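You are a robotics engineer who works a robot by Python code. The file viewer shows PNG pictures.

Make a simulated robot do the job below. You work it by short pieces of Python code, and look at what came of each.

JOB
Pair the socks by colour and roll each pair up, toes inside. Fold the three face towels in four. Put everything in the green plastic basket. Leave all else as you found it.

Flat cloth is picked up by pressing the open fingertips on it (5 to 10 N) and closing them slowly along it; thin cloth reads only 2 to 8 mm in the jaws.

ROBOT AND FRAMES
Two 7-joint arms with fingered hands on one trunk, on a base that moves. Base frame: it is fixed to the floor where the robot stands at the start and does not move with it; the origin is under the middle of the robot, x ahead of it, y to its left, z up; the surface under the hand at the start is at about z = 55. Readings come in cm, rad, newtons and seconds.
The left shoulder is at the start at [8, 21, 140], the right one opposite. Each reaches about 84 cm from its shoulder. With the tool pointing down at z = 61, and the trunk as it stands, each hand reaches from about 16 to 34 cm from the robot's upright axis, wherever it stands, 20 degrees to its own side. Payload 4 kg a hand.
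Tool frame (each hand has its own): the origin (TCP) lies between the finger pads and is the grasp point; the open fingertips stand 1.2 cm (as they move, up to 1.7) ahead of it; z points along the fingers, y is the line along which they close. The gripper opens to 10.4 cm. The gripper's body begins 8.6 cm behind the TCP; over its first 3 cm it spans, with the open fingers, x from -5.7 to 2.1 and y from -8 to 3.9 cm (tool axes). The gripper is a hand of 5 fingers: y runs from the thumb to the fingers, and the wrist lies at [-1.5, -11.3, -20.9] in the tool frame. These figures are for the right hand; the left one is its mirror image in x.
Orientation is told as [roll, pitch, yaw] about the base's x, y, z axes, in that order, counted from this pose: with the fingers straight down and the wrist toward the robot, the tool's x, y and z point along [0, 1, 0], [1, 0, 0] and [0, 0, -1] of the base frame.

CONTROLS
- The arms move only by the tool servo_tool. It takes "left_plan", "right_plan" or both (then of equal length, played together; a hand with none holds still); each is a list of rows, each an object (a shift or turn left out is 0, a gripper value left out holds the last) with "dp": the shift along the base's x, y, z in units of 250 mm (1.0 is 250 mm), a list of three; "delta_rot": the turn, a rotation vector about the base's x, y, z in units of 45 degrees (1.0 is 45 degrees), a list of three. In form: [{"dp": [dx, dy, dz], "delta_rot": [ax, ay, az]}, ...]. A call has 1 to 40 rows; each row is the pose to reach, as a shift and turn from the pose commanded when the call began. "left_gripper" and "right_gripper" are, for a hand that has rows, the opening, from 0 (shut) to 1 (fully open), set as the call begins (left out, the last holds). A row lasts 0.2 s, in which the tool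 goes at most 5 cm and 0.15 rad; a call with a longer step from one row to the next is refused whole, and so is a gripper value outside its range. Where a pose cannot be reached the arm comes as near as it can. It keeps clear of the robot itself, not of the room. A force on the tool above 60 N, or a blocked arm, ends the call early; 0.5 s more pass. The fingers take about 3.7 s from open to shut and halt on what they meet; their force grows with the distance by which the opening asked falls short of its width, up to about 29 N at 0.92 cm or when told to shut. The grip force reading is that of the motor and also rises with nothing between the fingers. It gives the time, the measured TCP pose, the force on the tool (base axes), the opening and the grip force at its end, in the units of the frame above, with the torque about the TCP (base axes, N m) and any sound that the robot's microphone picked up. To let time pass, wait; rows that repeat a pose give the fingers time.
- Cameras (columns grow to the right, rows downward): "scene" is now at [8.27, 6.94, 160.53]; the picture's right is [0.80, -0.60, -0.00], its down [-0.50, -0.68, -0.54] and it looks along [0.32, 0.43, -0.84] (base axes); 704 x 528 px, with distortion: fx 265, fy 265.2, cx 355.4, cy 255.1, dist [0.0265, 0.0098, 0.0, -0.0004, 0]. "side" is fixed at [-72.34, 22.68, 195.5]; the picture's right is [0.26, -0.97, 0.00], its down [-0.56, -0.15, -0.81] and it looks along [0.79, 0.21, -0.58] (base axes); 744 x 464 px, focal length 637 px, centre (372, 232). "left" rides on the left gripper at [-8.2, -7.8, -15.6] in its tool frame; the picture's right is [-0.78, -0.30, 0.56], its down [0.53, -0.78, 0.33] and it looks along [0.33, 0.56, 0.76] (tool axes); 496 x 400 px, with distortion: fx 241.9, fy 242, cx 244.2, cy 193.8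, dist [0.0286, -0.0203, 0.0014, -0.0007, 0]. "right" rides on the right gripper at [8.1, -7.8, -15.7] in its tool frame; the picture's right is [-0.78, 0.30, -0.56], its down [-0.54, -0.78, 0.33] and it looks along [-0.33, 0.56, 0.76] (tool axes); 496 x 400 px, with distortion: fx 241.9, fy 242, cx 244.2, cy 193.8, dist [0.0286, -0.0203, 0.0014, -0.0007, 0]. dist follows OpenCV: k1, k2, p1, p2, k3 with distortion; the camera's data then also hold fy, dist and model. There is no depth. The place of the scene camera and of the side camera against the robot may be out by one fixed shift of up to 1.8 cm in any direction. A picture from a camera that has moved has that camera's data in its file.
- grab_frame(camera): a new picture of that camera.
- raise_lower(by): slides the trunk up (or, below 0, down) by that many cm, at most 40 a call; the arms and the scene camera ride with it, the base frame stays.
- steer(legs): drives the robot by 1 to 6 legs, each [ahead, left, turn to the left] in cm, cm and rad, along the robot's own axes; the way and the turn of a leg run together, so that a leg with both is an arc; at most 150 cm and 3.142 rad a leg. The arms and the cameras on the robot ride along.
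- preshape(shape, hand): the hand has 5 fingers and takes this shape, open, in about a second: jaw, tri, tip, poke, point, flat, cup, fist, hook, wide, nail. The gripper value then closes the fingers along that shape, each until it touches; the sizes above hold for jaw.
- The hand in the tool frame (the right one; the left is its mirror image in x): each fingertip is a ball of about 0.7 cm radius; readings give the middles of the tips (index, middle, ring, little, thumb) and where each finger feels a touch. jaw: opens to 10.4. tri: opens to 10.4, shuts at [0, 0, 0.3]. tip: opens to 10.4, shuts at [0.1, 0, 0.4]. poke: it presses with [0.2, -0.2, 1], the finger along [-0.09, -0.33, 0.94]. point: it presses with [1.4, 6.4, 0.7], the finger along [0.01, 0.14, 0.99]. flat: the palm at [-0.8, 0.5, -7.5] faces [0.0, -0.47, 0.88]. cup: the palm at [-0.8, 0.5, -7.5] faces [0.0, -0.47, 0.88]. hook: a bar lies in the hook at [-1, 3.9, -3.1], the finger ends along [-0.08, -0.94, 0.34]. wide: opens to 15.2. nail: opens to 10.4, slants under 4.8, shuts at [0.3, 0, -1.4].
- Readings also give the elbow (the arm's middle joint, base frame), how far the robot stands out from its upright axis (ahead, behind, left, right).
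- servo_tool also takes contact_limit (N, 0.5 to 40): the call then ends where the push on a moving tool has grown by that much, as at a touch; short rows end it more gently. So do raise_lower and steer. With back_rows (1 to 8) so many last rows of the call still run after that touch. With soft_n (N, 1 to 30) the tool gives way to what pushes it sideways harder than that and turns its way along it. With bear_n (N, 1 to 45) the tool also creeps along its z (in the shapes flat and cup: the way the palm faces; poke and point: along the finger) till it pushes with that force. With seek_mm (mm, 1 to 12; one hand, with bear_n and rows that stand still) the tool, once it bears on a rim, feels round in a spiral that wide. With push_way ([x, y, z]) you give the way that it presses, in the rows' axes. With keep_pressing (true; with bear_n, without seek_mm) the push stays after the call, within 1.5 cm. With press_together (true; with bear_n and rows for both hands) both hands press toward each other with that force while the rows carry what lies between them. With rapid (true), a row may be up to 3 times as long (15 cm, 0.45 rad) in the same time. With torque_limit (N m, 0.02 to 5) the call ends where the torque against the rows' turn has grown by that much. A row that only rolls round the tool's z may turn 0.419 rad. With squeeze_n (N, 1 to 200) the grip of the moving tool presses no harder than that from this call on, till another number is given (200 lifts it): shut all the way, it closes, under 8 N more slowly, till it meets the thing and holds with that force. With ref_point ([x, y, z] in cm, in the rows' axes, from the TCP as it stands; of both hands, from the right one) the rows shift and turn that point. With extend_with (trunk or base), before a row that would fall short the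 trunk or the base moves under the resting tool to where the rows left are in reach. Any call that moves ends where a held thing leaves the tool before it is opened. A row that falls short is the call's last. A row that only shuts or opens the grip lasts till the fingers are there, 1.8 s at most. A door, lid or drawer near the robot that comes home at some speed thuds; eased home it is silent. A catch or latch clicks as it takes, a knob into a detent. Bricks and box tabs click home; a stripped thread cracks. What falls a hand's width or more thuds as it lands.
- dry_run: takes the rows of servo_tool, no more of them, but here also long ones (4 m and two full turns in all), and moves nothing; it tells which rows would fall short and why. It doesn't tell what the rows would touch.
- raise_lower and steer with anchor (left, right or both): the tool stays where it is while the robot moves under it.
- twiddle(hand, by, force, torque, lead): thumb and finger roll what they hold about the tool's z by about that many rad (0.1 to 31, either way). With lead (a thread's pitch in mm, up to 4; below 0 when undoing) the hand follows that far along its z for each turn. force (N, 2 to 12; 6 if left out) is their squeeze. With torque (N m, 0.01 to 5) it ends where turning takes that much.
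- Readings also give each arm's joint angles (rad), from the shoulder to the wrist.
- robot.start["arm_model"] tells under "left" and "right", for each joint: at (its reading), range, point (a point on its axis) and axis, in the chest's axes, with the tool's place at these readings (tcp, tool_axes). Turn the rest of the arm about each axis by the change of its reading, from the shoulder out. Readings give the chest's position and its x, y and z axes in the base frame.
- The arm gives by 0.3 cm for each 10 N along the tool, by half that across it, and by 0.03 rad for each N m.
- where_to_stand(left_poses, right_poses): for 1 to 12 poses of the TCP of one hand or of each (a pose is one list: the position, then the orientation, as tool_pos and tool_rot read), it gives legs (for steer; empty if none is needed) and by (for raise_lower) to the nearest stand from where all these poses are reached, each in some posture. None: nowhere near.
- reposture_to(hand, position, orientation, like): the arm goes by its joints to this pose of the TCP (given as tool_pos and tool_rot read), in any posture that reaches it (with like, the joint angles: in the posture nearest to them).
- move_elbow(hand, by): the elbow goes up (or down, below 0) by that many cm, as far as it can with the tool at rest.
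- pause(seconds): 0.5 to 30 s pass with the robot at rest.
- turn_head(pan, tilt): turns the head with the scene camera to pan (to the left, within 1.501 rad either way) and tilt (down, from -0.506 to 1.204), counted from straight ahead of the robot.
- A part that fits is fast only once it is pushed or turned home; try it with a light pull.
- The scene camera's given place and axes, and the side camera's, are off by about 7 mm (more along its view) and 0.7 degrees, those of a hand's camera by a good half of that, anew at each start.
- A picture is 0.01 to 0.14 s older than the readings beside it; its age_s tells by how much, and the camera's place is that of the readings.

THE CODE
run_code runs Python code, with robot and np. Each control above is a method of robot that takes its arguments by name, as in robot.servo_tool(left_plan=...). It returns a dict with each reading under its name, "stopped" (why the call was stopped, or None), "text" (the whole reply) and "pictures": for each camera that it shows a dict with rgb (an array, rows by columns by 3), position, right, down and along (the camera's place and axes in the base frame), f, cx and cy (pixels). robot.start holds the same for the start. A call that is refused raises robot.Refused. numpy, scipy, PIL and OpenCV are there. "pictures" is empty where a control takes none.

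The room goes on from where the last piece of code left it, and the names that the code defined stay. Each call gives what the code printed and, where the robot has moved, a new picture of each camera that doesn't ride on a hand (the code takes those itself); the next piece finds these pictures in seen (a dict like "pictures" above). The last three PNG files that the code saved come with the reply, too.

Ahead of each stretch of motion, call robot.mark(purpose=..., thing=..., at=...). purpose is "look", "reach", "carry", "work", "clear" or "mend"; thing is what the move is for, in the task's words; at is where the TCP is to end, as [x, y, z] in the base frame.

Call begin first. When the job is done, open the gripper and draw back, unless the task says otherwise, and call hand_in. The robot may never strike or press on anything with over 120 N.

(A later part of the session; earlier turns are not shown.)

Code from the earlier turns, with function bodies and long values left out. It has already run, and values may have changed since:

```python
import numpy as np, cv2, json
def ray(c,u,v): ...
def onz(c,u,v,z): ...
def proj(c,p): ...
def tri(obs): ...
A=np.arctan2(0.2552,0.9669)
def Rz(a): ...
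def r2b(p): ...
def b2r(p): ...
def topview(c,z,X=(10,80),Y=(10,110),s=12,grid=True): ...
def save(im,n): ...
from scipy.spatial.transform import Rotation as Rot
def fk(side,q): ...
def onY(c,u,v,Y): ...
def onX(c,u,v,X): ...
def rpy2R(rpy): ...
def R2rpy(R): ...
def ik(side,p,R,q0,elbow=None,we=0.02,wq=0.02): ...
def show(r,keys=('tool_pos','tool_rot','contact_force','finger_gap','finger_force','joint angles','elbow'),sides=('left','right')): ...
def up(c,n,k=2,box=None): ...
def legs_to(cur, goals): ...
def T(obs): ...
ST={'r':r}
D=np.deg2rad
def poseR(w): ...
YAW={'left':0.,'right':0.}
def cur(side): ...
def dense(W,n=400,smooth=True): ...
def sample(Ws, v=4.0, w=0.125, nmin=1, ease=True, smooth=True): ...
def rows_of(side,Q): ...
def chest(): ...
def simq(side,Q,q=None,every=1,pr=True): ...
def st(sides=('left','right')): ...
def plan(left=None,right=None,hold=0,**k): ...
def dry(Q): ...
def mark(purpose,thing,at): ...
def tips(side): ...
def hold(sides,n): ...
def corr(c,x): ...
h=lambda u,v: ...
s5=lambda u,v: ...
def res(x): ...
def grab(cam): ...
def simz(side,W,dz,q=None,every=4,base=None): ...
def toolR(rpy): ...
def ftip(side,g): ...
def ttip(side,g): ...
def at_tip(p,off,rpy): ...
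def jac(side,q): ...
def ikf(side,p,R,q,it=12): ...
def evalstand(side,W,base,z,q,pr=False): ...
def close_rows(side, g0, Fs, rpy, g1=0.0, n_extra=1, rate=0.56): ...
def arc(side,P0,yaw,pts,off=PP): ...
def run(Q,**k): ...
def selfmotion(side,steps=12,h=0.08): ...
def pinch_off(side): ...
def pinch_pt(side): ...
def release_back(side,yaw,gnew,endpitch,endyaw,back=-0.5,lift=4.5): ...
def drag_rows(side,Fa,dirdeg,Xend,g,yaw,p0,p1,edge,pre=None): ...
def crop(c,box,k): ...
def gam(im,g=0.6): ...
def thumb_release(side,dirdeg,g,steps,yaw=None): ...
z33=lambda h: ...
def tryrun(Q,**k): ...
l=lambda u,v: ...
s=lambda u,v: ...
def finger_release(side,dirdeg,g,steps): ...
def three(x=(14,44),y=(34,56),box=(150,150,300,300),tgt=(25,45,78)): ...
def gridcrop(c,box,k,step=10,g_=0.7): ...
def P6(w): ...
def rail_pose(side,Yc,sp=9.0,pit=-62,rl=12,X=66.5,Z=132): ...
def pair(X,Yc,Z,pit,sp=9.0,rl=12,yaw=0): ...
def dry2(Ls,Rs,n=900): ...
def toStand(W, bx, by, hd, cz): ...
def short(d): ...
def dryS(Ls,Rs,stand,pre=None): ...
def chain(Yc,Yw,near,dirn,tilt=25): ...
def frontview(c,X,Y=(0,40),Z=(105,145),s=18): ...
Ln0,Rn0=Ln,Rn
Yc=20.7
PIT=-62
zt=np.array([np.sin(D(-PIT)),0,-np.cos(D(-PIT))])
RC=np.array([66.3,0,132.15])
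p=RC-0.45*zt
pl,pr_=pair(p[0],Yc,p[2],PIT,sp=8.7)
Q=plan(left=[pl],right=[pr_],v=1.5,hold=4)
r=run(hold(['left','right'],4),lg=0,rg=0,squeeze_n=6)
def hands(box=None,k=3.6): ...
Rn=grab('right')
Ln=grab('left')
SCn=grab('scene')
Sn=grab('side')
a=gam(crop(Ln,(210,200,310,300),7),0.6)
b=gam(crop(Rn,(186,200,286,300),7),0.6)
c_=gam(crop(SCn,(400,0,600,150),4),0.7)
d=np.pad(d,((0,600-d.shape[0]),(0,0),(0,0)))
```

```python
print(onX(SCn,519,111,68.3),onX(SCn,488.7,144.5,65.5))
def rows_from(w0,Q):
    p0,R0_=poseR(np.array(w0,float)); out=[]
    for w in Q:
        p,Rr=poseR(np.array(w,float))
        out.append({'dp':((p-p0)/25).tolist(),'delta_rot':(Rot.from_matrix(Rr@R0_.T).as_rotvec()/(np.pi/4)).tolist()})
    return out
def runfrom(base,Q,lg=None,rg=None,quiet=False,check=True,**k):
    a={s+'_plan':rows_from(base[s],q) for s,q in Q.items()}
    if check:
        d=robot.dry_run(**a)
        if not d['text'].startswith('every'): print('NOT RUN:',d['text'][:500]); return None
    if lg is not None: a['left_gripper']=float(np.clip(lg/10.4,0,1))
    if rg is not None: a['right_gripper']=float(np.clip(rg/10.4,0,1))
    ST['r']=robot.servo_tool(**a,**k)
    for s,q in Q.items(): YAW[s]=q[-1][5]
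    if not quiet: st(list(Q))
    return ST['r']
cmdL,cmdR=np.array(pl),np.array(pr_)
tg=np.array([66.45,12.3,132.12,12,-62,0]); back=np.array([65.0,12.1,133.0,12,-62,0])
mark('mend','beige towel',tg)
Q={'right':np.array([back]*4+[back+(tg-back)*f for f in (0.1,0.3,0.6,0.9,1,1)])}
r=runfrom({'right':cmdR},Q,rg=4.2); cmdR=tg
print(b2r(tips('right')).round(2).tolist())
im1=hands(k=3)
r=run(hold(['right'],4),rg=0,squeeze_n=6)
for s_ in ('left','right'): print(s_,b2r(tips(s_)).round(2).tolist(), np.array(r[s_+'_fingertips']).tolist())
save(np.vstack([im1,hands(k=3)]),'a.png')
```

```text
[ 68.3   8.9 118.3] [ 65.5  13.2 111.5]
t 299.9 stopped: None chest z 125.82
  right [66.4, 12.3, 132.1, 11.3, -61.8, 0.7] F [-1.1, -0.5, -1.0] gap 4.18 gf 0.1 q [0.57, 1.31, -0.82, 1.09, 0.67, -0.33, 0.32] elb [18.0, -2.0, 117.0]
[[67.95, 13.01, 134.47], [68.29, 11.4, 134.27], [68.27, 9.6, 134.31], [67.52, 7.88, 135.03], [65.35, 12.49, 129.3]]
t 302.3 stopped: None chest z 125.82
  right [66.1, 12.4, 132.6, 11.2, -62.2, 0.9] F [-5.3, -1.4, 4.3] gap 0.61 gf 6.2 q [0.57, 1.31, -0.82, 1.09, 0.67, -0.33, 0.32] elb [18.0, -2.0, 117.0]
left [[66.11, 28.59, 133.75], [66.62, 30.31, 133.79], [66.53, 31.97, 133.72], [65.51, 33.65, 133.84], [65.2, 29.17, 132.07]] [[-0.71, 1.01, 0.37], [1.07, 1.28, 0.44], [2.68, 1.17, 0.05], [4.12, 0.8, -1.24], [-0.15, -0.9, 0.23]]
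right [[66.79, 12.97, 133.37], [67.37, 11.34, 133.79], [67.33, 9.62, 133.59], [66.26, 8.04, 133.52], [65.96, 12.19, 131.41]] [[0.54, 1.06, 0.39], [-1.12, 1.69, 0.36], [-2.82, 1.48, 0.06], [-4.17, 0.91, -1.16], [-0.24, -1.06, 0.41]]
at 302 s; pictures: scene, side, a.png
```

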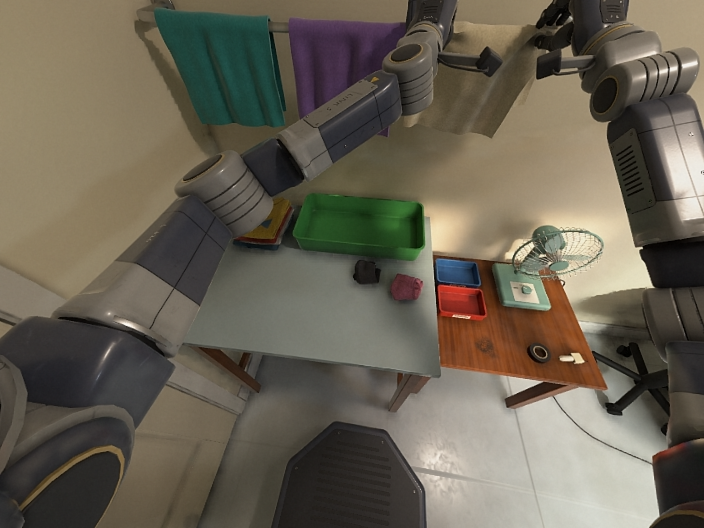

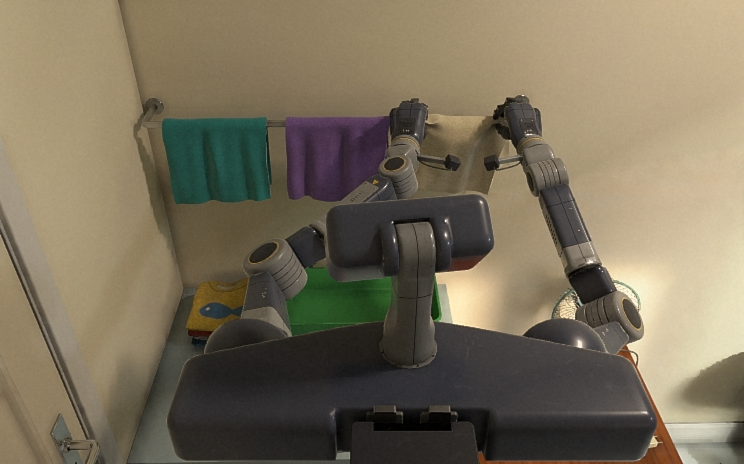

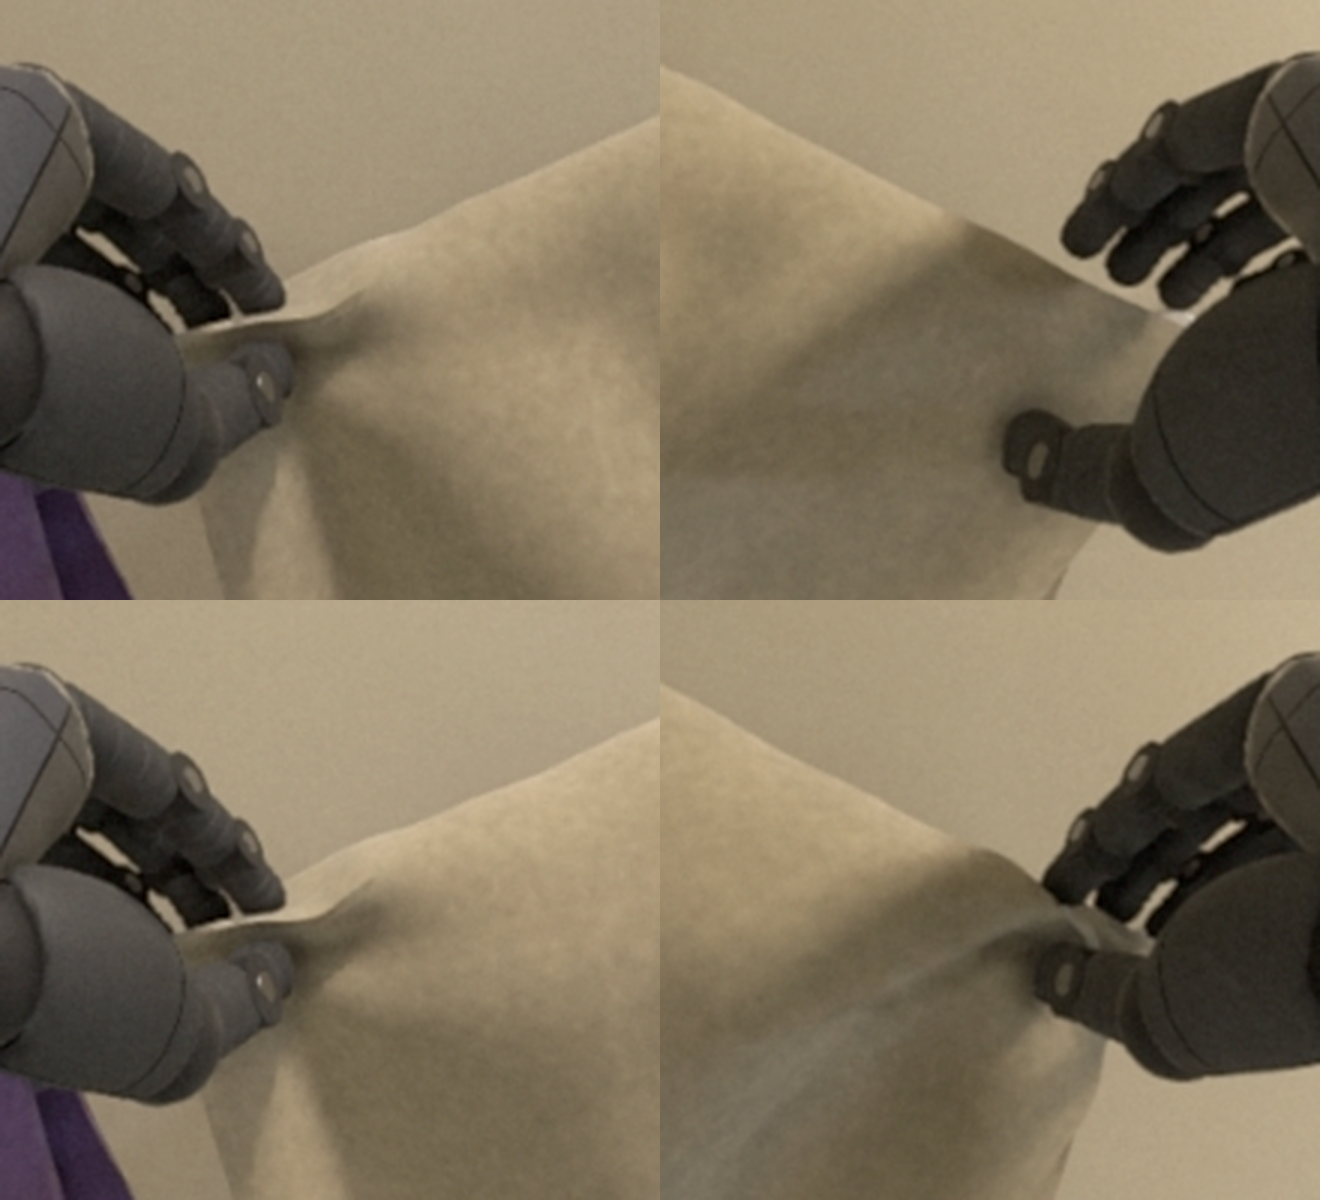

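```python
dz_=np.array([-zt[0],0,-zt[2],0,0,0])
ds=[0.2,0.4,0.6,0.8,1.0,1.25,1.5,1.8,2.2,2.6]
Q={'left':np.array([cmdL+d*dz_ for d in ds]),'right':np.array([cmdR+d*dz_ for d in ds])}
mark('carry','beige towel',Q['right'][-1])
r=runfrom({'left':cmdL,'right':cmdR},Q,lg=0,rg=0,squeeze_n=14)
for s_ in ('left','right'): print(s_, np.array(r[s_+'_fingertips']).tolist())
save(hands(),'a.png')
```

```text
t 305.6 stopped: None chest z 125.82
  left [63.6, 29.4, 133.6, -11.8, -61.8, -0.1] F [0.2, 1.1, -1.4] gap 0.7 gf 14.0 q [0.0, 1.51, -1.13, 1.0, -0.19, -0.75, 1.36] elb [25.0, 59.0, 123.0]
  right [64.1, 12.3, 133.4, 11.3, -61.7, 0.6] F [0.7, -0.2, -2.6] gap 0.59 gf 14.0 q [0.61, 1.28, -0.78, 1.22, 0.62, -0.43, 0.35] elb [18.0, -2.0, 116.0]
left [[-0.59, 0.96, 0.4], [1.08, 1.25, 0.29], [2.69, 1.02, -0.17], [4.3, 0.74, -1.19], [-0.05, -0.75, 0.18]]
right [[0.64, 0.89, 0.38], [-1.08, 1.28, 0.32], [-2.81, 1.01, -0.16], [-4.17, 0.91, -1.16], [-0.06, -0.57, 0.19]]
at 306 s; pictures: scene, side, a.png
```

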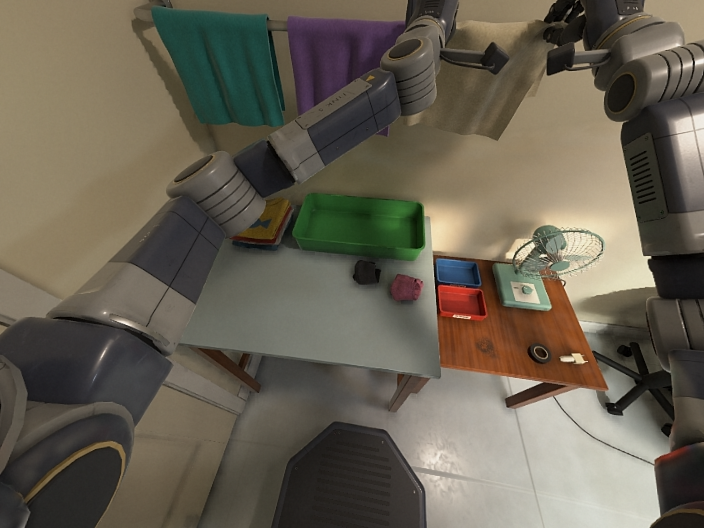

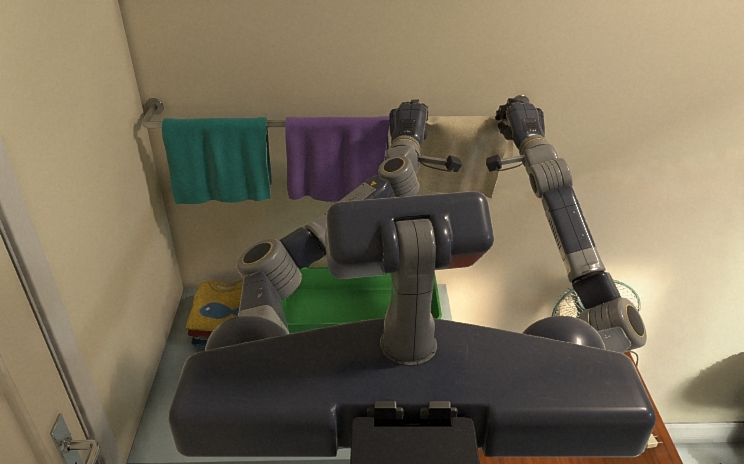

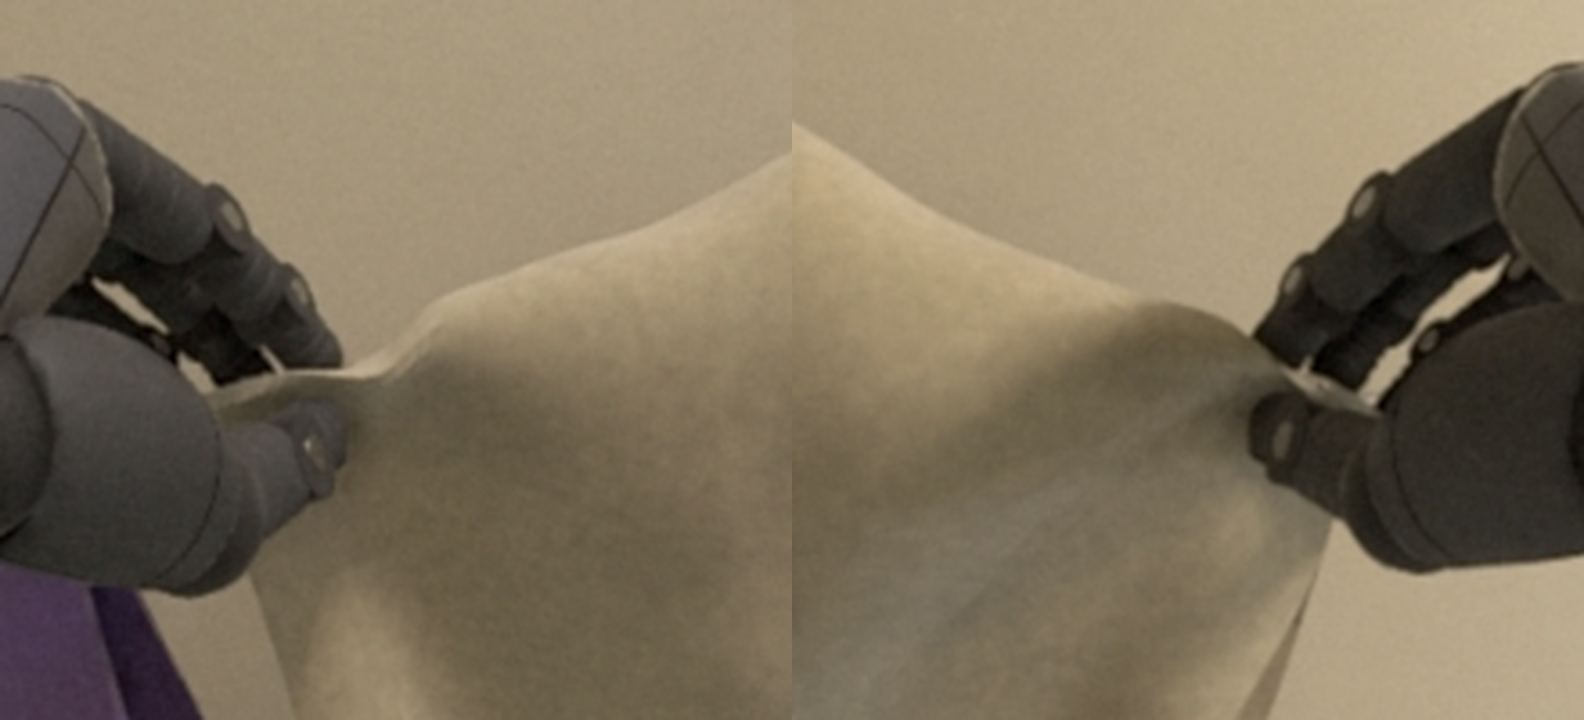

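```python
Yw=31.8; SP=8.65
ch=[pair(57.5,21.2,139.5,-60,sp=SP),pair(49,22.5,142,-56,sp=SP),pair(42,26,133,-50,sp=SP),pair(38.5,30.5,116,-43,sp=SP),pair(37,Yw,102,-40,sp=SP)]
Q=plan(left=[a for a,b in ch],right=[b for a,b in ch],v=2.8,w=0.12)
print(len(Q['left']))
mark('carry','beige towel',ch[-1][1])
r=tryrun(Q,lg=0,rg=0,squeeze_n=14)
Rn=grab('right'); Ln=grab('left'); SCn=grab('scene')
save(np.hstack([gam(crop(Ln,(0,0,496,400),1.7),0.7),gam(crop(Rn,(0,0,496,400),1.7),0.7)]),'a.png')
save(gam(crop(SCn,(290,200,520,400),4),0.7),'b.png')
```

```text
24
t 312.0 stopped: None chest z 125.9
  left [37.0, 40.4, 102.1, -12.1, -40.1, -0.2] F [-0.1, 0.3, 0.3] gap 0.56 gf 14.2 q [0.82, 0.89, -1.93, 2.05, -0.51, -1.17, 1.6] elb [9.0, 76.0, 108.0]
  right [37.1, 23.1, 102.0, 12.3, -39.7, 0.1] F [0.4, -0.8, 0.0] gap 0.58 gf 14.1 q [1.64, 0.45, -2.03, 2.12, -0.24, -0.66, 0.81] elb [-8.0, 1.0, 99.0]
at 312 s; pictures: scene, side, a.png, b.png
```

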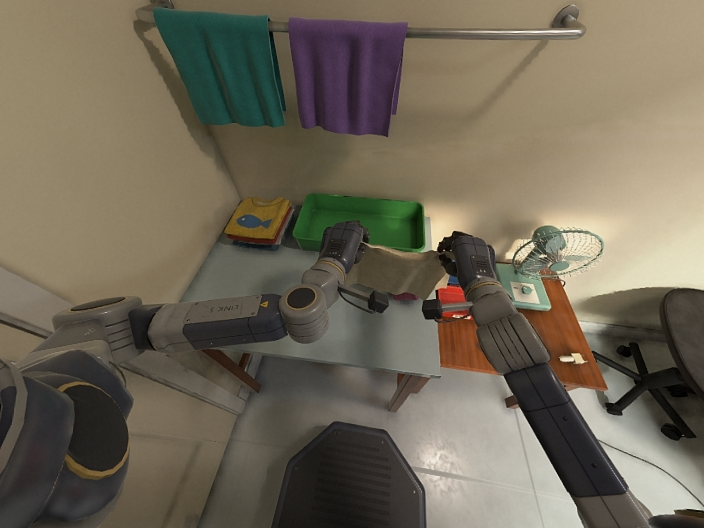

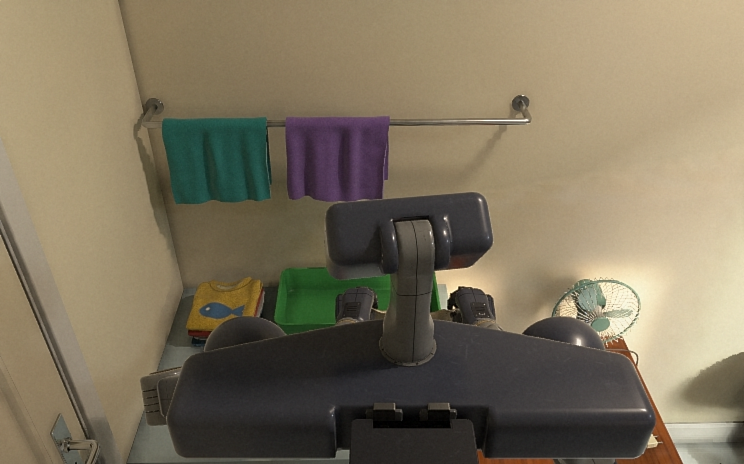

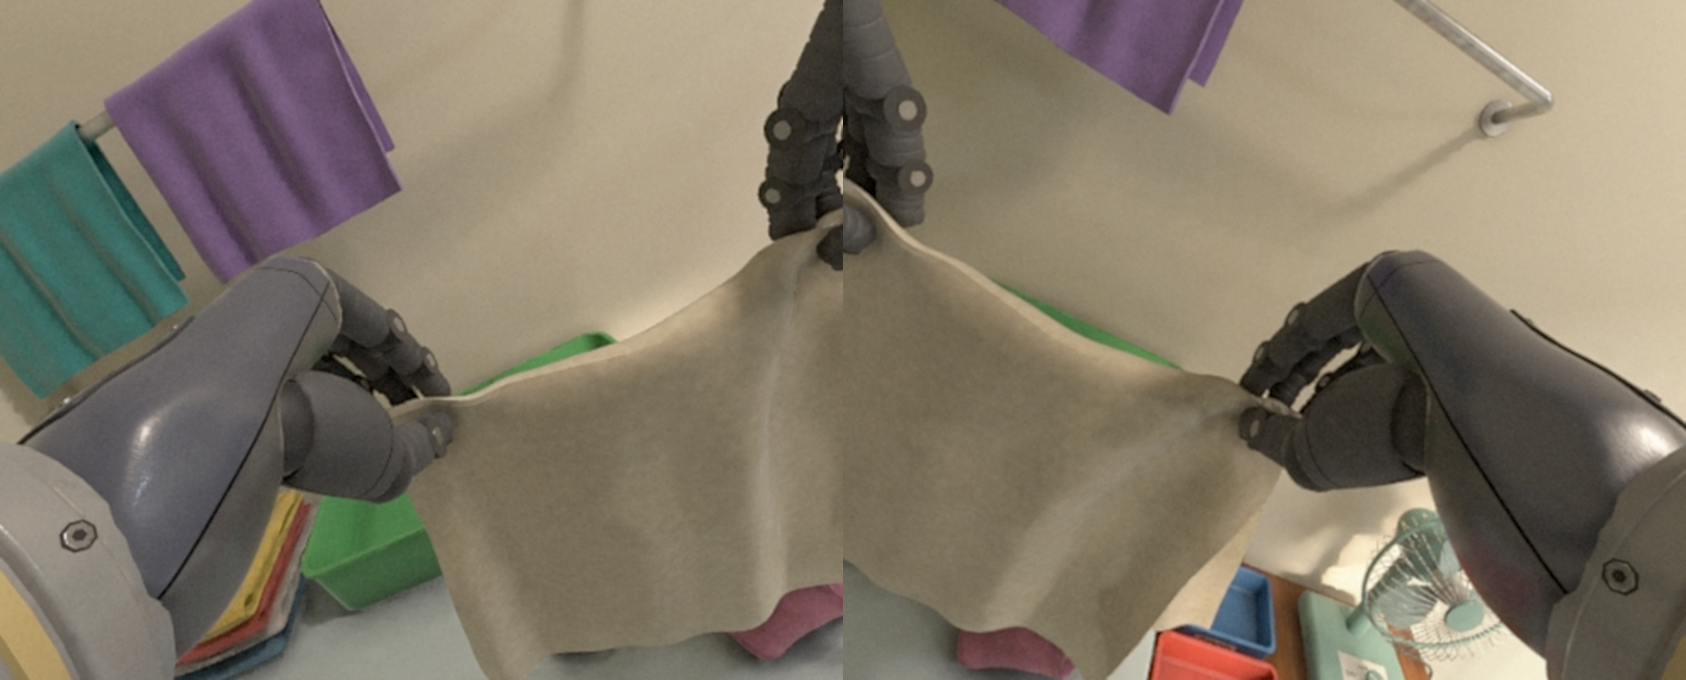

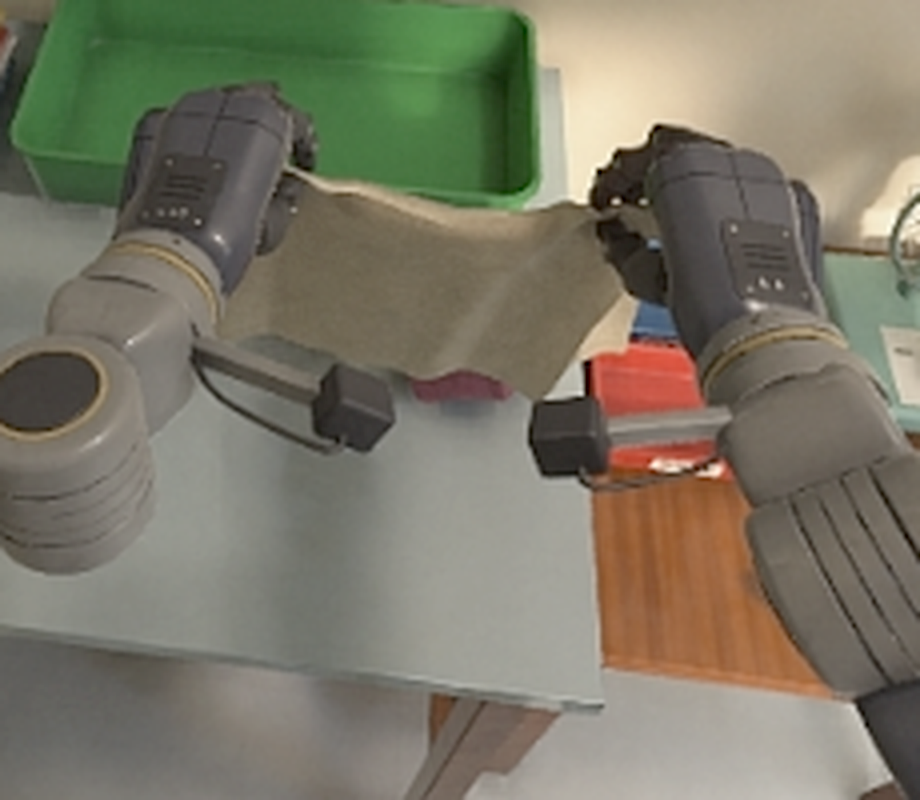

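```python
print('front R',T([(SCn,424.3,300.5),(Rn,156,399)]))
print('back R',T([(SCn,446.8,287.5),(Rn,211,371)]))
print('bottom mid',T([(SCn,290+462/4,200+371/4),(Rn,(1010-843)/1.7,629/1.7),(Ln,790/1.7,590/1.7)]))
print('front L', onX(Ln,291,400,38),onX(Ln,291,400,40))
save(np.hstack([gridcrop(Rn,(130,230,280,400),5),gridcrop(Ln,(220,230,370,400),5)]),'a.png')
```

```text
front R (array([50.4, 17.9, 59. ]), [0.5, 0.5])
back R (array([40.9, 17.2, 83.2]), [0.16, 0.16])
bottom mid (array([36.3, 28.6, 84.9]), [0.16, 0.05, 0.2])
front L [38.  45.4 83.3] [40.  46.5 80.2]
at 312 s; pictures: a.png
```

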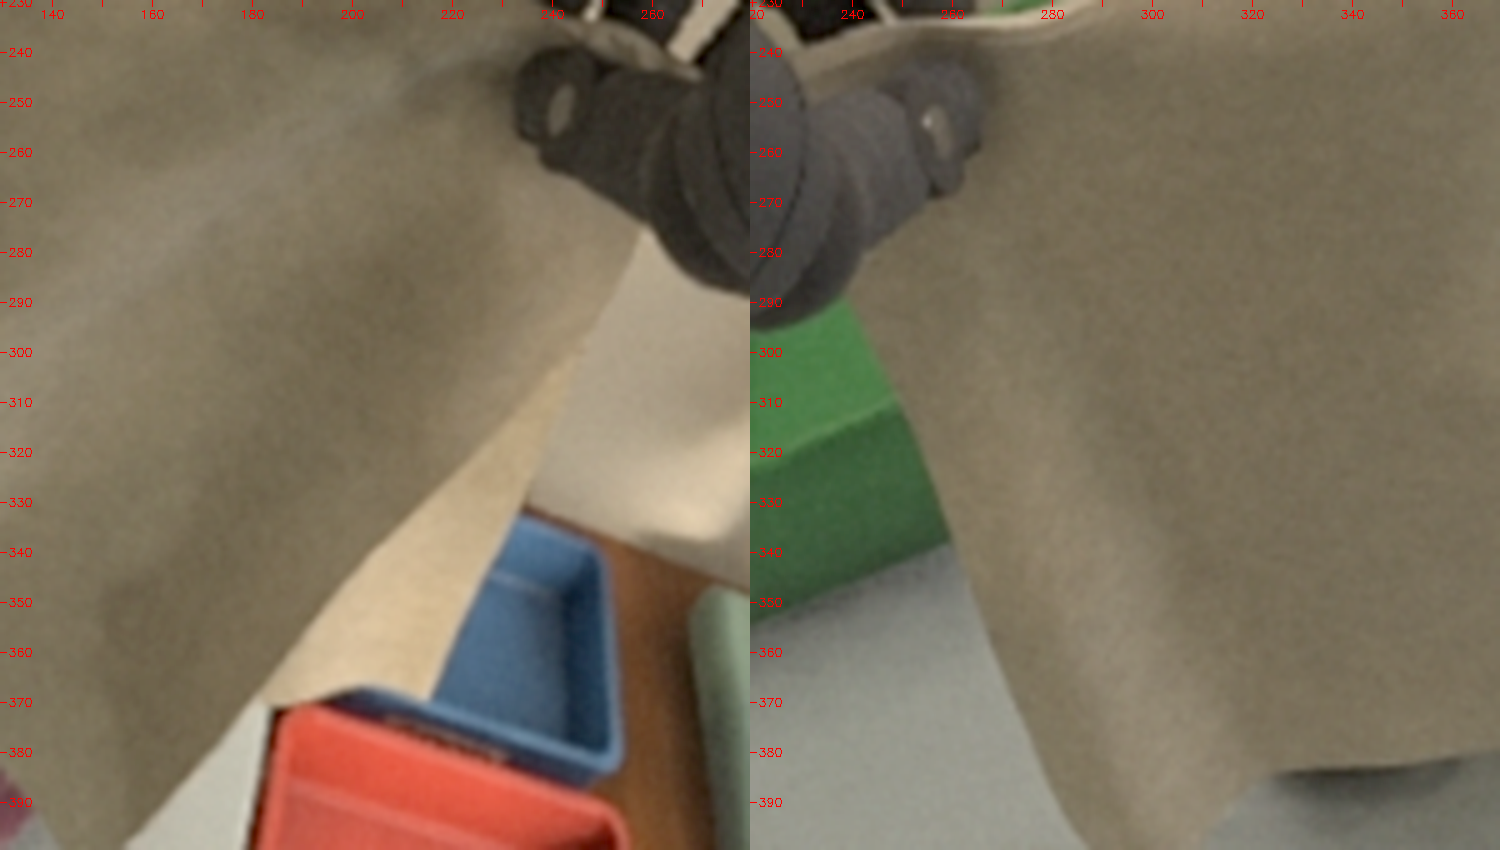

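```python
box=(330,235,460,315); k=10
im=gridcrop(SCn,box,k,g_=0.6)
cols=[(255,0,0),(0,255,0),(0,0,255),(255,255,0),(255,0,255)]
for (u,v) in [(295,406),(322,383),(370,379),(430,369),(465,347)]:
    for X,col in zip((34,36,38,40,42),cols):
        p=onX(Ln,u,v,X); q=proj(SCn,r2b(p))[0]
        cv2.circle(im,(int((q[0]-box[0]+.5)*k),int((q[1]-box[1]+.5)*k)),4,col,-1)
    print((u,v),[onX(Ln,u,v,X).tolist() for X in (36,38,40)])
print([onX(SCn,424.3,300.5,X).tolist() for X in (36,38,40)])
save(im,'a.png')
```

```text
(295, 406) [[36.0, 44.4, 85.5], [38.0, 45.4, 82.3], [40.0, 46.5, 79.1]]
(322, 383) [[36.0, 41.0, 87.2], [38.0, 41.6, 84.2], [40.0, 42.2, 81.2]]
(370, 379) [[36.0, 37.0, 85.8], [38.0, 37.1, 82.6], [40.0, 37.3, 79.5]]
(430, 369) [[36.0, 32.0, 84.6], [38.0, 31.5, 81.3], [40.0, 31.0, 78.0]]
(465, 347) [[36.0, 28.8, 85.8], [38.0, 27.9, 82.6], [40.0, 27.0, 79.5]]
[[36.0, 23.1, 82.5], [38.0, 22.4, 79.2], [40.0, 21.7, 75.8]]
at 312 s; pictures: a.png
```

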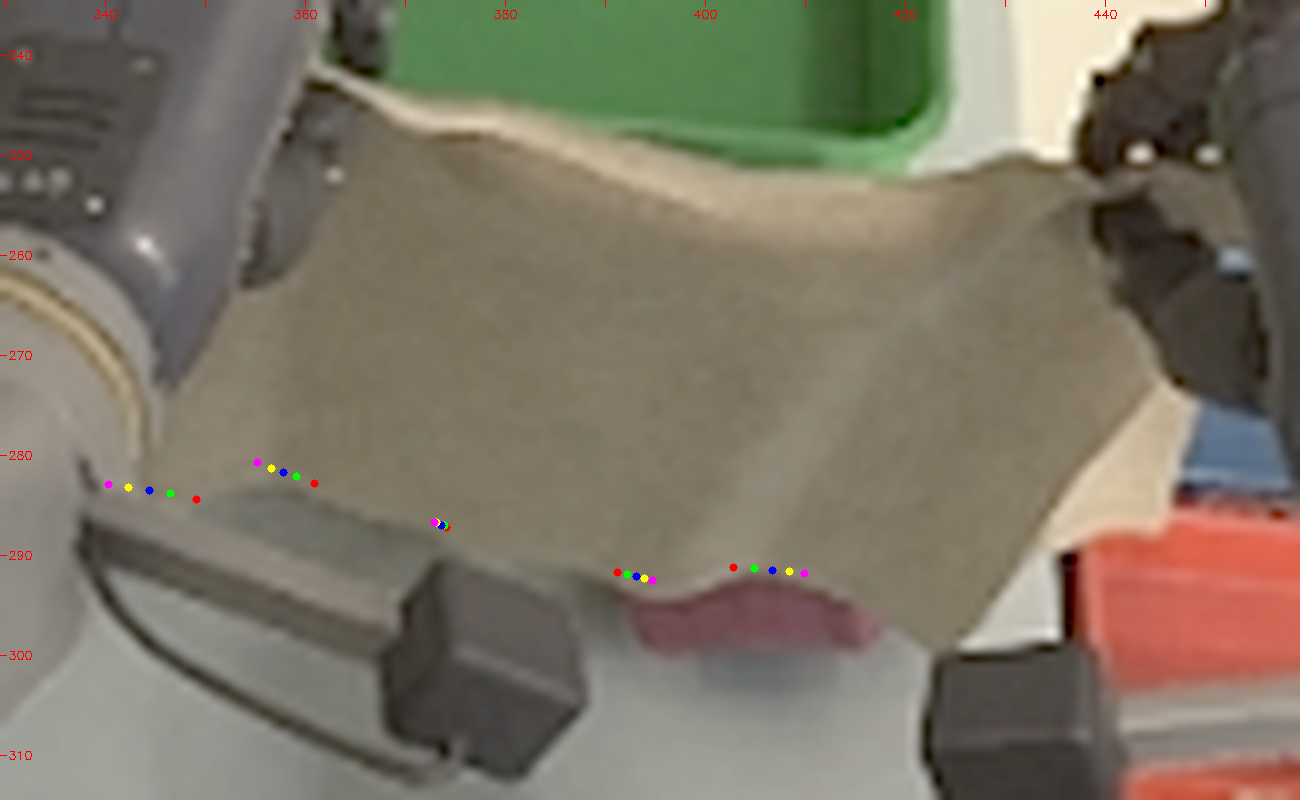

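```python
def pairR(X,Yc,Z,pit,rot,sp=SP,rl=12,dzl=0):
    d=np.array([-np.sin(D(rot)),np.cos(D(rot))])*sp
    return [X+d[0],Yc+d[1],Z+dzl,-rl,pit,rot],[X-d[0],Yc-d[1],Z,rl,pit,rot]
Yw=37
ch=[pairR(36.8,Yw-1,99.5,-40,-6),pairR(34.6,Yw,96.2,-40,-7.5),pairR(31.5,Yw,92.3,-40,-7.5),pairR(25,Yw,84.5,-40,-7.5),pairR(21.6,Yw,80,-40,-7.5,dzl=0.2),pairR(19.5,Yw,77.3,-40,-7.5,dzl=0.45)]
Q=plan(left=[a for a,b in ch],right=[b for a,b in ch],v=2.2,w=0.1)
dry(Q)
```

```text
rows 17 left hand would fall short: row 10, 11, 12, 13, 14, 15, 16, 17 (row 10: joint 3 at its end (1 is at the shoulder); short by 0.9 cm and 0.0 rad; another posture of the arm reaches the last pose; with extend_with the robot looks for a place from which the rows are in reach)
right hand would fall short: row 11, 12, 13, 14, 15, 16, 17 (row 11: joint 3 at its end (1 is at the shoulder); short by 2.2 cm and 0.0 rad; another posture of the arm reaches the last pose; with extend_with the robot looks for a place from which the rows are in reach)
left fingertips at the last pose, as now bent (base frame): [[9.2, 48.8, 78.1], [9.3, 50.5, 78.0], [9.0, 52.1, 78.0], [8.1, 53.8, 78.4], [7.8, 49.1, 77.1]]
r
at 312 s; pictures: scene, side
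```

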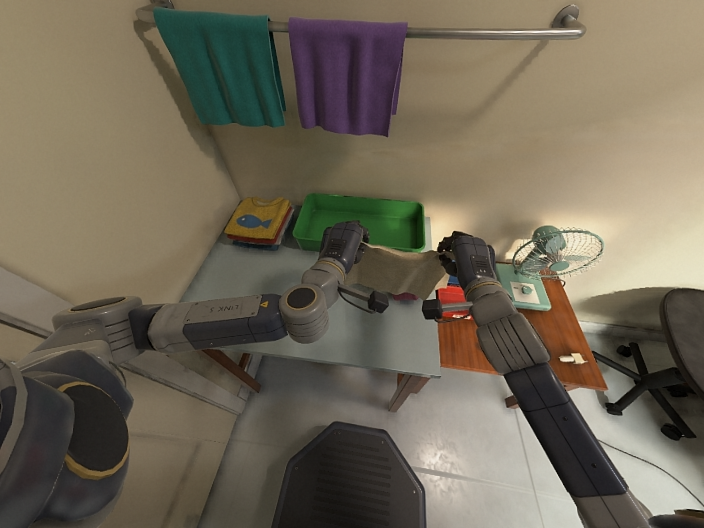

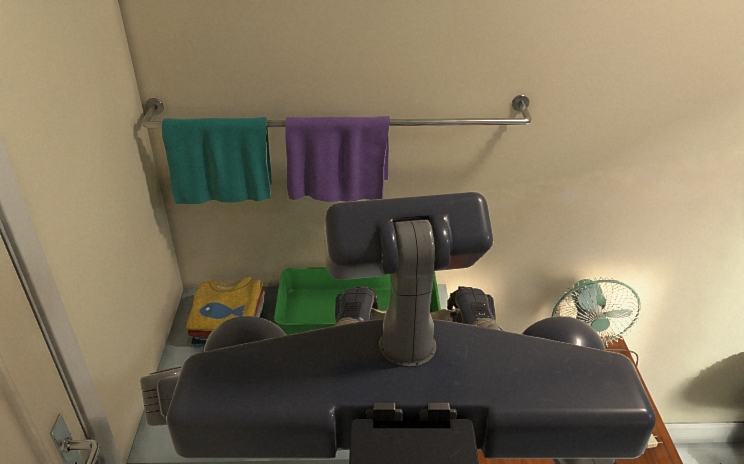

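```python
def laychain(pe,Yw=37,rot=-7.5,rl=12,Xe=19.5):
    ps=np.interp([0,1,2,3,4,5],[-1,3,5],[-40,pe,pe])
    return [pairR(36.8,Yw-1,99.5,ps[0],rot*0.8,rl=rl),pairR(34.6,Yw,96.2,ps[1],rot,rl=rl),pairR(31.5,Yw,92.3,ps[2],rot,rl=rl),pairR(Xe+5.5,Yw,84.5,ps[3],rot,rl=rl),pairR(Xe+2.1,Yw,80,ps[4],rot,dzl=0.2,rl=rl),pairR(Xe,Yw,77.5,ps[5],rot,dzl=0.3,rl=rl)]
for pe in (-30,-22,-15,-8):
    ch=laychain(pe)
    Q=plan(left=[a for a,b in ch],right=[b for a,b in ch],v=2.2,w=0.1)
    print(pe,short(robot.dry_run(**{s+'_plan':rows_of(s,q) for s,q in Q.items()})))
    for s_ in ('left','right'):
        q=simq(s_,Q[s_],pr=False); print('   ',s_,q.round(2))
```

```text
-30 left : row 12, 13, 14, 15, 16, 17 (row 12: joint 3 at its end (1 is at the shoulder); short by 1.9 cm and 0.0 rad | right : row 12, 13, 14, 15, 16, 17 (row 12: joint 3 at its end (1 is at the shoulder); short by 1.6 cm and 0.0 rad
    left [ 1.21  0.8  -2.57  1.77 -0.73 -0.84  1.88]
    right [ 0.23  0.71 -2.57  1.59 -0.39 -1.88  2.54]
-22 left : row 13, 14, 15, 16, 17 (row 13: joint 3 at its end (1 is at the shoulder); short by 0.8 cm and 0.0 rad | right : row 13, 14, 15, 16, 17 (row 13: joint 3 at its end (1 is at the shoulder); short by 0.9 cm and 0.0 rad
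    left [ 1.25  0.82 -2.57  1.81 -0.6  -0.8   1.79]
    right [ 0.4   0.77 -2.57  1.72 -0.37 -1.72  2.44]
-15 left : row 15, 16, 17 (row 15: joint 3 at its end (1 is at the shoulder); short by 1.8 cm and 0.0 rad | right : row 14, 15, 16, 17 (row 14: joint 3 at its end (1 is at the shoulder); short by 0.3 cm and 0.0 rad
    left [ 1.27  0.83 -2.57  1.84 -0.5  -0.79  1.73]
    right [ 0.57  0.81 -2.57  1.8  -0.36 -1.55  2.34]
-8 left : row 16, 17 (row 16: joint 3 at its end (1 is at the shoulder); short by 0.8 cm and 0.0 rad | right : row 16, 17 (row 16: joint 3 at its end (1 is at the shoulder); short by 1.7 cm and 0.0 rad
    left [ 1.29  0.85 -2.57  1.86 -0.4  -0.79  1.68]
    right [ 0.73  0.84 -2.57  1.86 -0.33 -1.38  2.25]
at 312 s; pictures: scene, side
```

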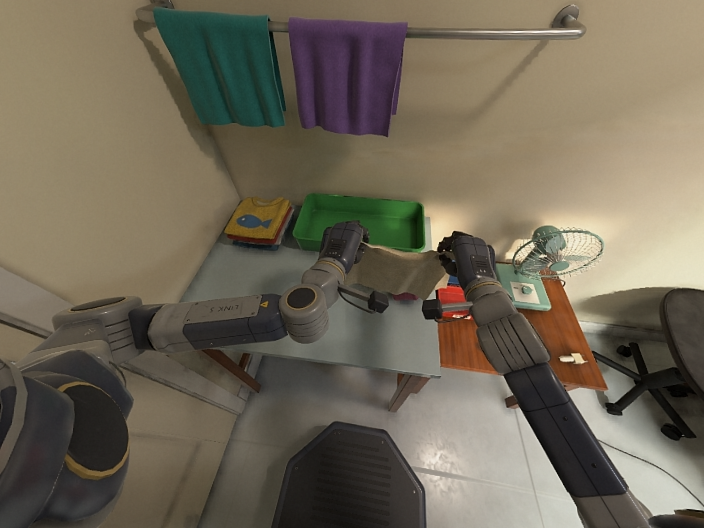

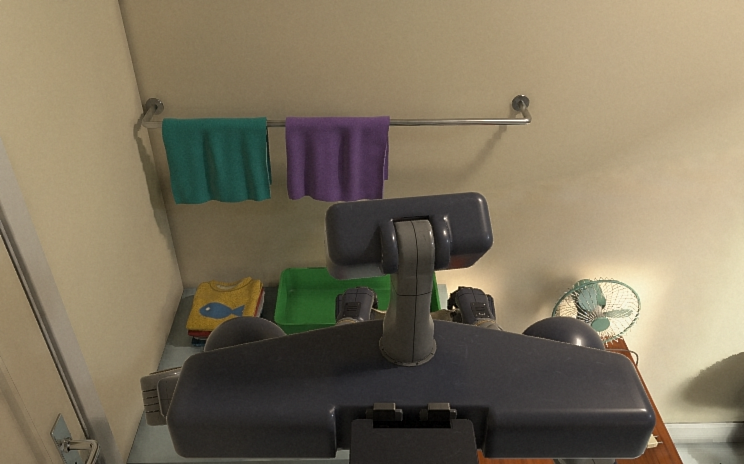

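```python
def seq(Yw,pe,near='left',Yf=None):
    Yf=Yw-11.3 if Yf is None else Yf
    ch=[(list(cur('left')),list(cur('right')))]+laychain(pe,Yw)
    ch+=[pairR(19,Yw,82,pe,-5),pairR(30,Yw,83,0,0),([36,Yw+7,77.4,-12,0,0],[33,Yw-12.5,77.4,0,0,0]),pairR(29,Yw-1,88,-15,0),pairR(21,Yw,96,-25,0),pairR(35,Yw,78,0,0),pairR(33,Yw,84,0,0)]
    Ls=[a for a,b in ch]; Rs=[b for a,b in ch]
    xl,xr=(20.6,32) if near=='left' else (32,20.6)
    Ls+=[[(33+xl)/2,Yw+7,85,-5,0,-45],[xl,Yw+2,83,0,0,-90],[xl,Yw,77.4,0,0,-90],[xl,Yf+11,89,0,0,-90],[xl,Yf,79,0,15,-90]]
    Rs+=[[(33+xr)/2,Yw-7,85,5,0,45],[xr,Yw-2,83,0,0,90],[xr,Yw,77.4,0,0,90],[xr,Yf+11,89,0,0,90],[xr,Yf,79,0,-15,90]]
    return Ls,Rs
for bx in (-20,-23,-26):
  for cz in (126,120):
    for pe in (-15,-28):
      for near in ('left','right'):
        print(bx,cz,pe,near,dryS(*seq(37,pe,near,20),(bx,36,0,cz))[:230])
```

```text
-20 126 -15 left OK
-20 126 -15 right OK
-20 126 -28 left left : row 7, 8 (row 7: joint 3 at its end (1 is at the shoulder); short by 1.6 cm and 0.0 rad | right : row 7, 8 (row 7: joint 3 at its end (1 is at the shoulder); short by 1.9 cm and 0.0 rad
-20 126 -28 right left : row 7, 8 (row 7: joint 3 at its end (1 is at the shoulder); short by 1.6 cm and 0.0 rad | right : row 7, 8 (row 7: joint 3 at its end (1 is at the shoulder); short by 1.9 cm and 0.0 rad
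-20 120 -15 left OK
-20 120 -15 right OK
-20 120 -28 left left : row 8 (row 8: joint 3 at its end (1 is at the shoulder); short by 2.1 cm and 0.017 rad | right : row 8 (row 8: joint 3 at its end (1 is at the shoulder); short by 4.5 cm and 0.052 rad
-20 120 -28 right left : row 8 (row 8: joint 3 at its end (1 is at the shoulder); short by 2.1 cm and 0.017 rad | right : row 8, 18 (row 8: joint 3 at its end (1 is at the shoulder); short by 4.5 cm and 0.052 rad
-23 126 -15 left OK
-23 126 -15 right left : row 19 (row 19: joint 4 at its end (1 is at the shoulder); short by 3.1 cm and 0.052 rad
-23 126 -28 left OK
-23 126 -28 right left : row 19 (row 19: joint 4 at its end (1 is at the shoulder); short by 3.1 cm and 0.052 rad
-23 120 -15 left OK
-23 120 -15 right left : row 19 (row 19: joint 4 at its end (1 is at the shoulder); short by 0.5 cm and 0.017 rad
-23 120 -28 left OK
-23 120 -28 right left : row 19 (row 19: joint 4 at its end (1 is at the shoulder); short by 0.5 cm and 0.017 rad
-26 126 -15 left OK
-26 126 -15 right left : row 19 (row 19: joint 4 at its end (1 is at the shoulder); short by 6.7 cm and 0.14 rad; no clear posture reaches the last pose from here; it does with the base 7.1 cm ahead and -7.1 to the left and the trunk moved by -15.0
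-26 126 -28 left OK
-26 126 -28 right left : row 19 (row 19: joint 4 at its end (1 is at the shoulder); short by 6.7 cm and 0.14 rad; no clear posture reaches the last pose from here; it does with the base 7.1 cm ahead and -7.1 to the left and the trunk moved by -15.0
-26 120 -15 left OK
-26 120 -15 right left : row 19 (row 19: joint 4 at its end (1 is at the shoulder); short by 3.8 cm and 0.07 rad; no clear posture reaches the last pose from here; it does with the base 7.1 cm ahead and -7.1 to the left; it does with the tool turne
-26 120 -28 left OK
-26 120 -28 right left : row 19 (row 19: joint 4 at its end (1 is at the shoulder); short by 3.8 cm and 0.07 rad; no clear posture reaches the last pose from here; it does with the base 7.1 cm ahead and -7.1 to the left; it does with the tool turne
at 312 s; pictures: scene, side
```

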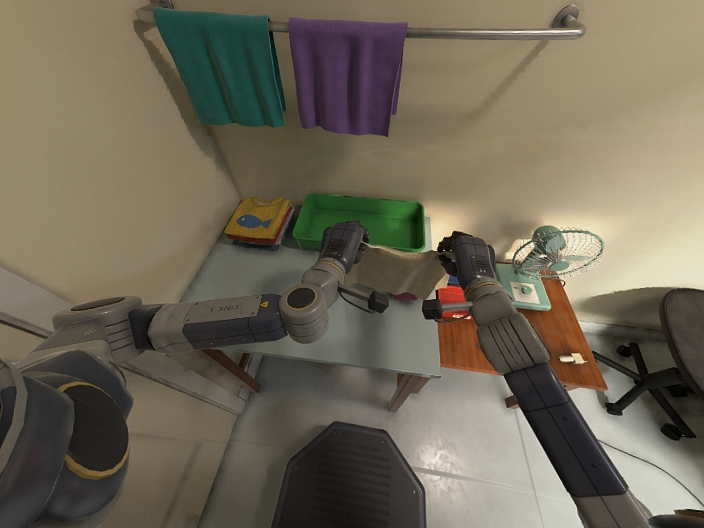

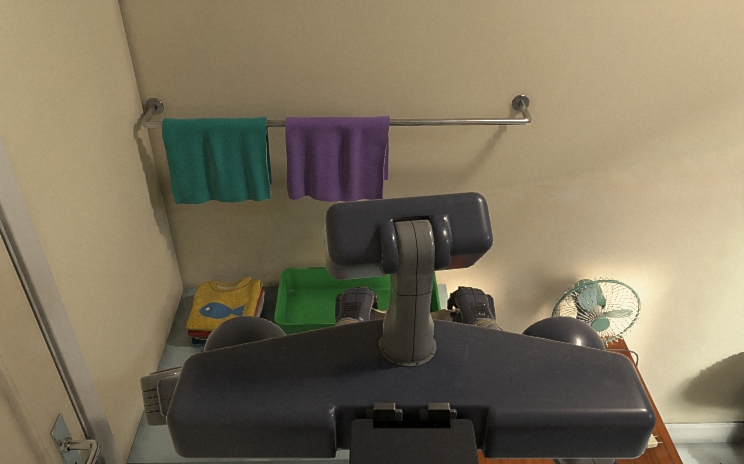

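```python
mark('carry','beige towel',cur('right'))
ST['r']=robot.steer(legs=[[-10.5,0,0]],anchor='both'); st()
x,y,h_=ST['r']['robot x, y, heading']; print(b2r([x,y,0]),np.rad2deg(h_-A))
ch=laychain(-30,37)
Q=plan(left=[a for a,b in ch],right=[b for a,b in ch],v=2.2,w=0.1)
print(short(robot.dry_run(**{s+'_plan':rows_of(s,q) for s,q in Q.items()})))
```

```text
t 315.0 stopped: None chest z 125.88
  left [37.3, 40.5, 102.0, -12.1, -40.1, -0.2] F [-2.3, 1.2, -1.2] gap 0.56 gf 14.1 q [0.65, 1.0, -1.69, 1.72, -0.34, -0.94, 1.61] elb [3.0, 74.0, 110.0]
  right [37.3, 23.1, 101.9, 12.3, -40.0, -0.4] F [-0.8, -1.3, 0.2] gap 0.58 gf 13.9 q [0.95, 0.53, -1.35, 1.78, -0.12, -0.63, 0.82] elb [-8.0, 2.0, 100.0]
[-23.5053698   35.86606182   0.        ] 0.5127079811017978
OK
at 315 s; pictures: scene, side
```

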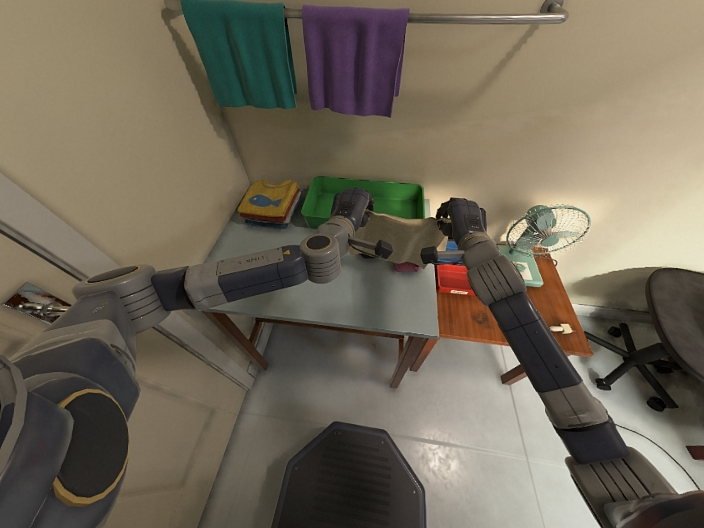

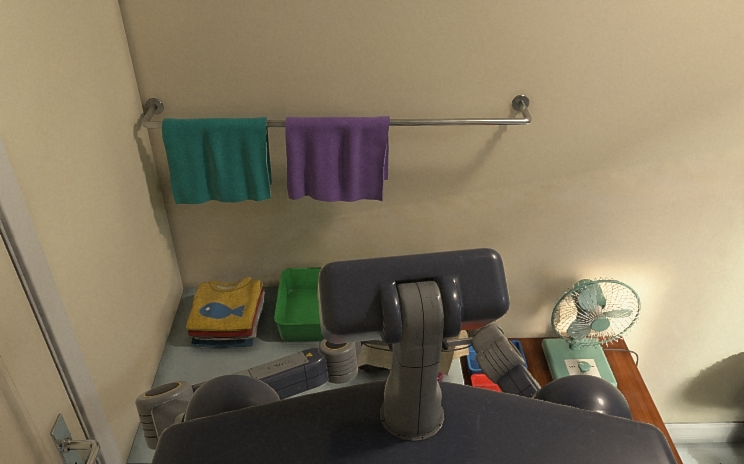

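```python
simq('left',Q['left'],every=3)
SCn=grab('scene'); Sn=grab('side')
save(np.hstack([gridcrop(SCn,(0,250,120,370),5),gridcrop(Sn,(20,344,140,464),5)]),'a.png')
for u,v in [(10,305),(40,305),(65,303),(45,318)]: print((u,v),[onY(SCn,u,v,Y).tolist() for Y in (87,92.5)])
```

```text
[ 37.  41. 102. -12. -40.  -2.] [ 0.7   1.01 -1.71  1.71 -0.32 -0.87  1.61] 0.0 [  3.  75. 110.]
[ 37.  45.  98. -12. -36.  -7.] [ 0.87  1.04 -1.82  1.67 -0.3  -0.6   1.62] 0.0 [ -0.  78. 111.]
[ 33.  46.  93. -12. -33.  -8.] [ 0.98  0.94 -1.93  1.69 -0.4  -0.59  1.63] 0.0 [ -3.  78. 109.]
[ 29.  46.  88. -12. -31.  -8.] [ 1.12  0.81 -2.07  1.69 -0.57 -0.56  1.67] 0.0 [ -7.  78. 106.]
[ 25.  46.  83. -12. -30.  -8.] [ 1.31  0.68 -2.25  1.65 -0.84 -0.51  1.79] 0.0 [-12.  76. 103.]
[ 21.  46.  78. -12. -30.  -8.] [ 1.46  0.62 -2.45  1.55 -1.2  -0.52  2.06] 0.0 [-15.  75. 102.]
[ 21.  46.  78. -12. -30.  -8.] [ 1.47  0.62 -2.47  1.54 -1.24 -0.53  2.11] 0.0 [-15.  75. 102.]
(10, 305) [[-0.4, 87.0, 110.5], [0.8, 92.5, 106.6]]
(40, 305) [[1.0, 87.0, 107.7], [2.4, 92.5, 103.5]]
(65, 303) [[2.7, 87.0, 105.1], [4.3, 92.5, 100.7]]
(45, 318) [[-0.2, 87.0, 105.7], [1.1, 92.5, 101.3]]
at 318 s; pictures: a.png
```

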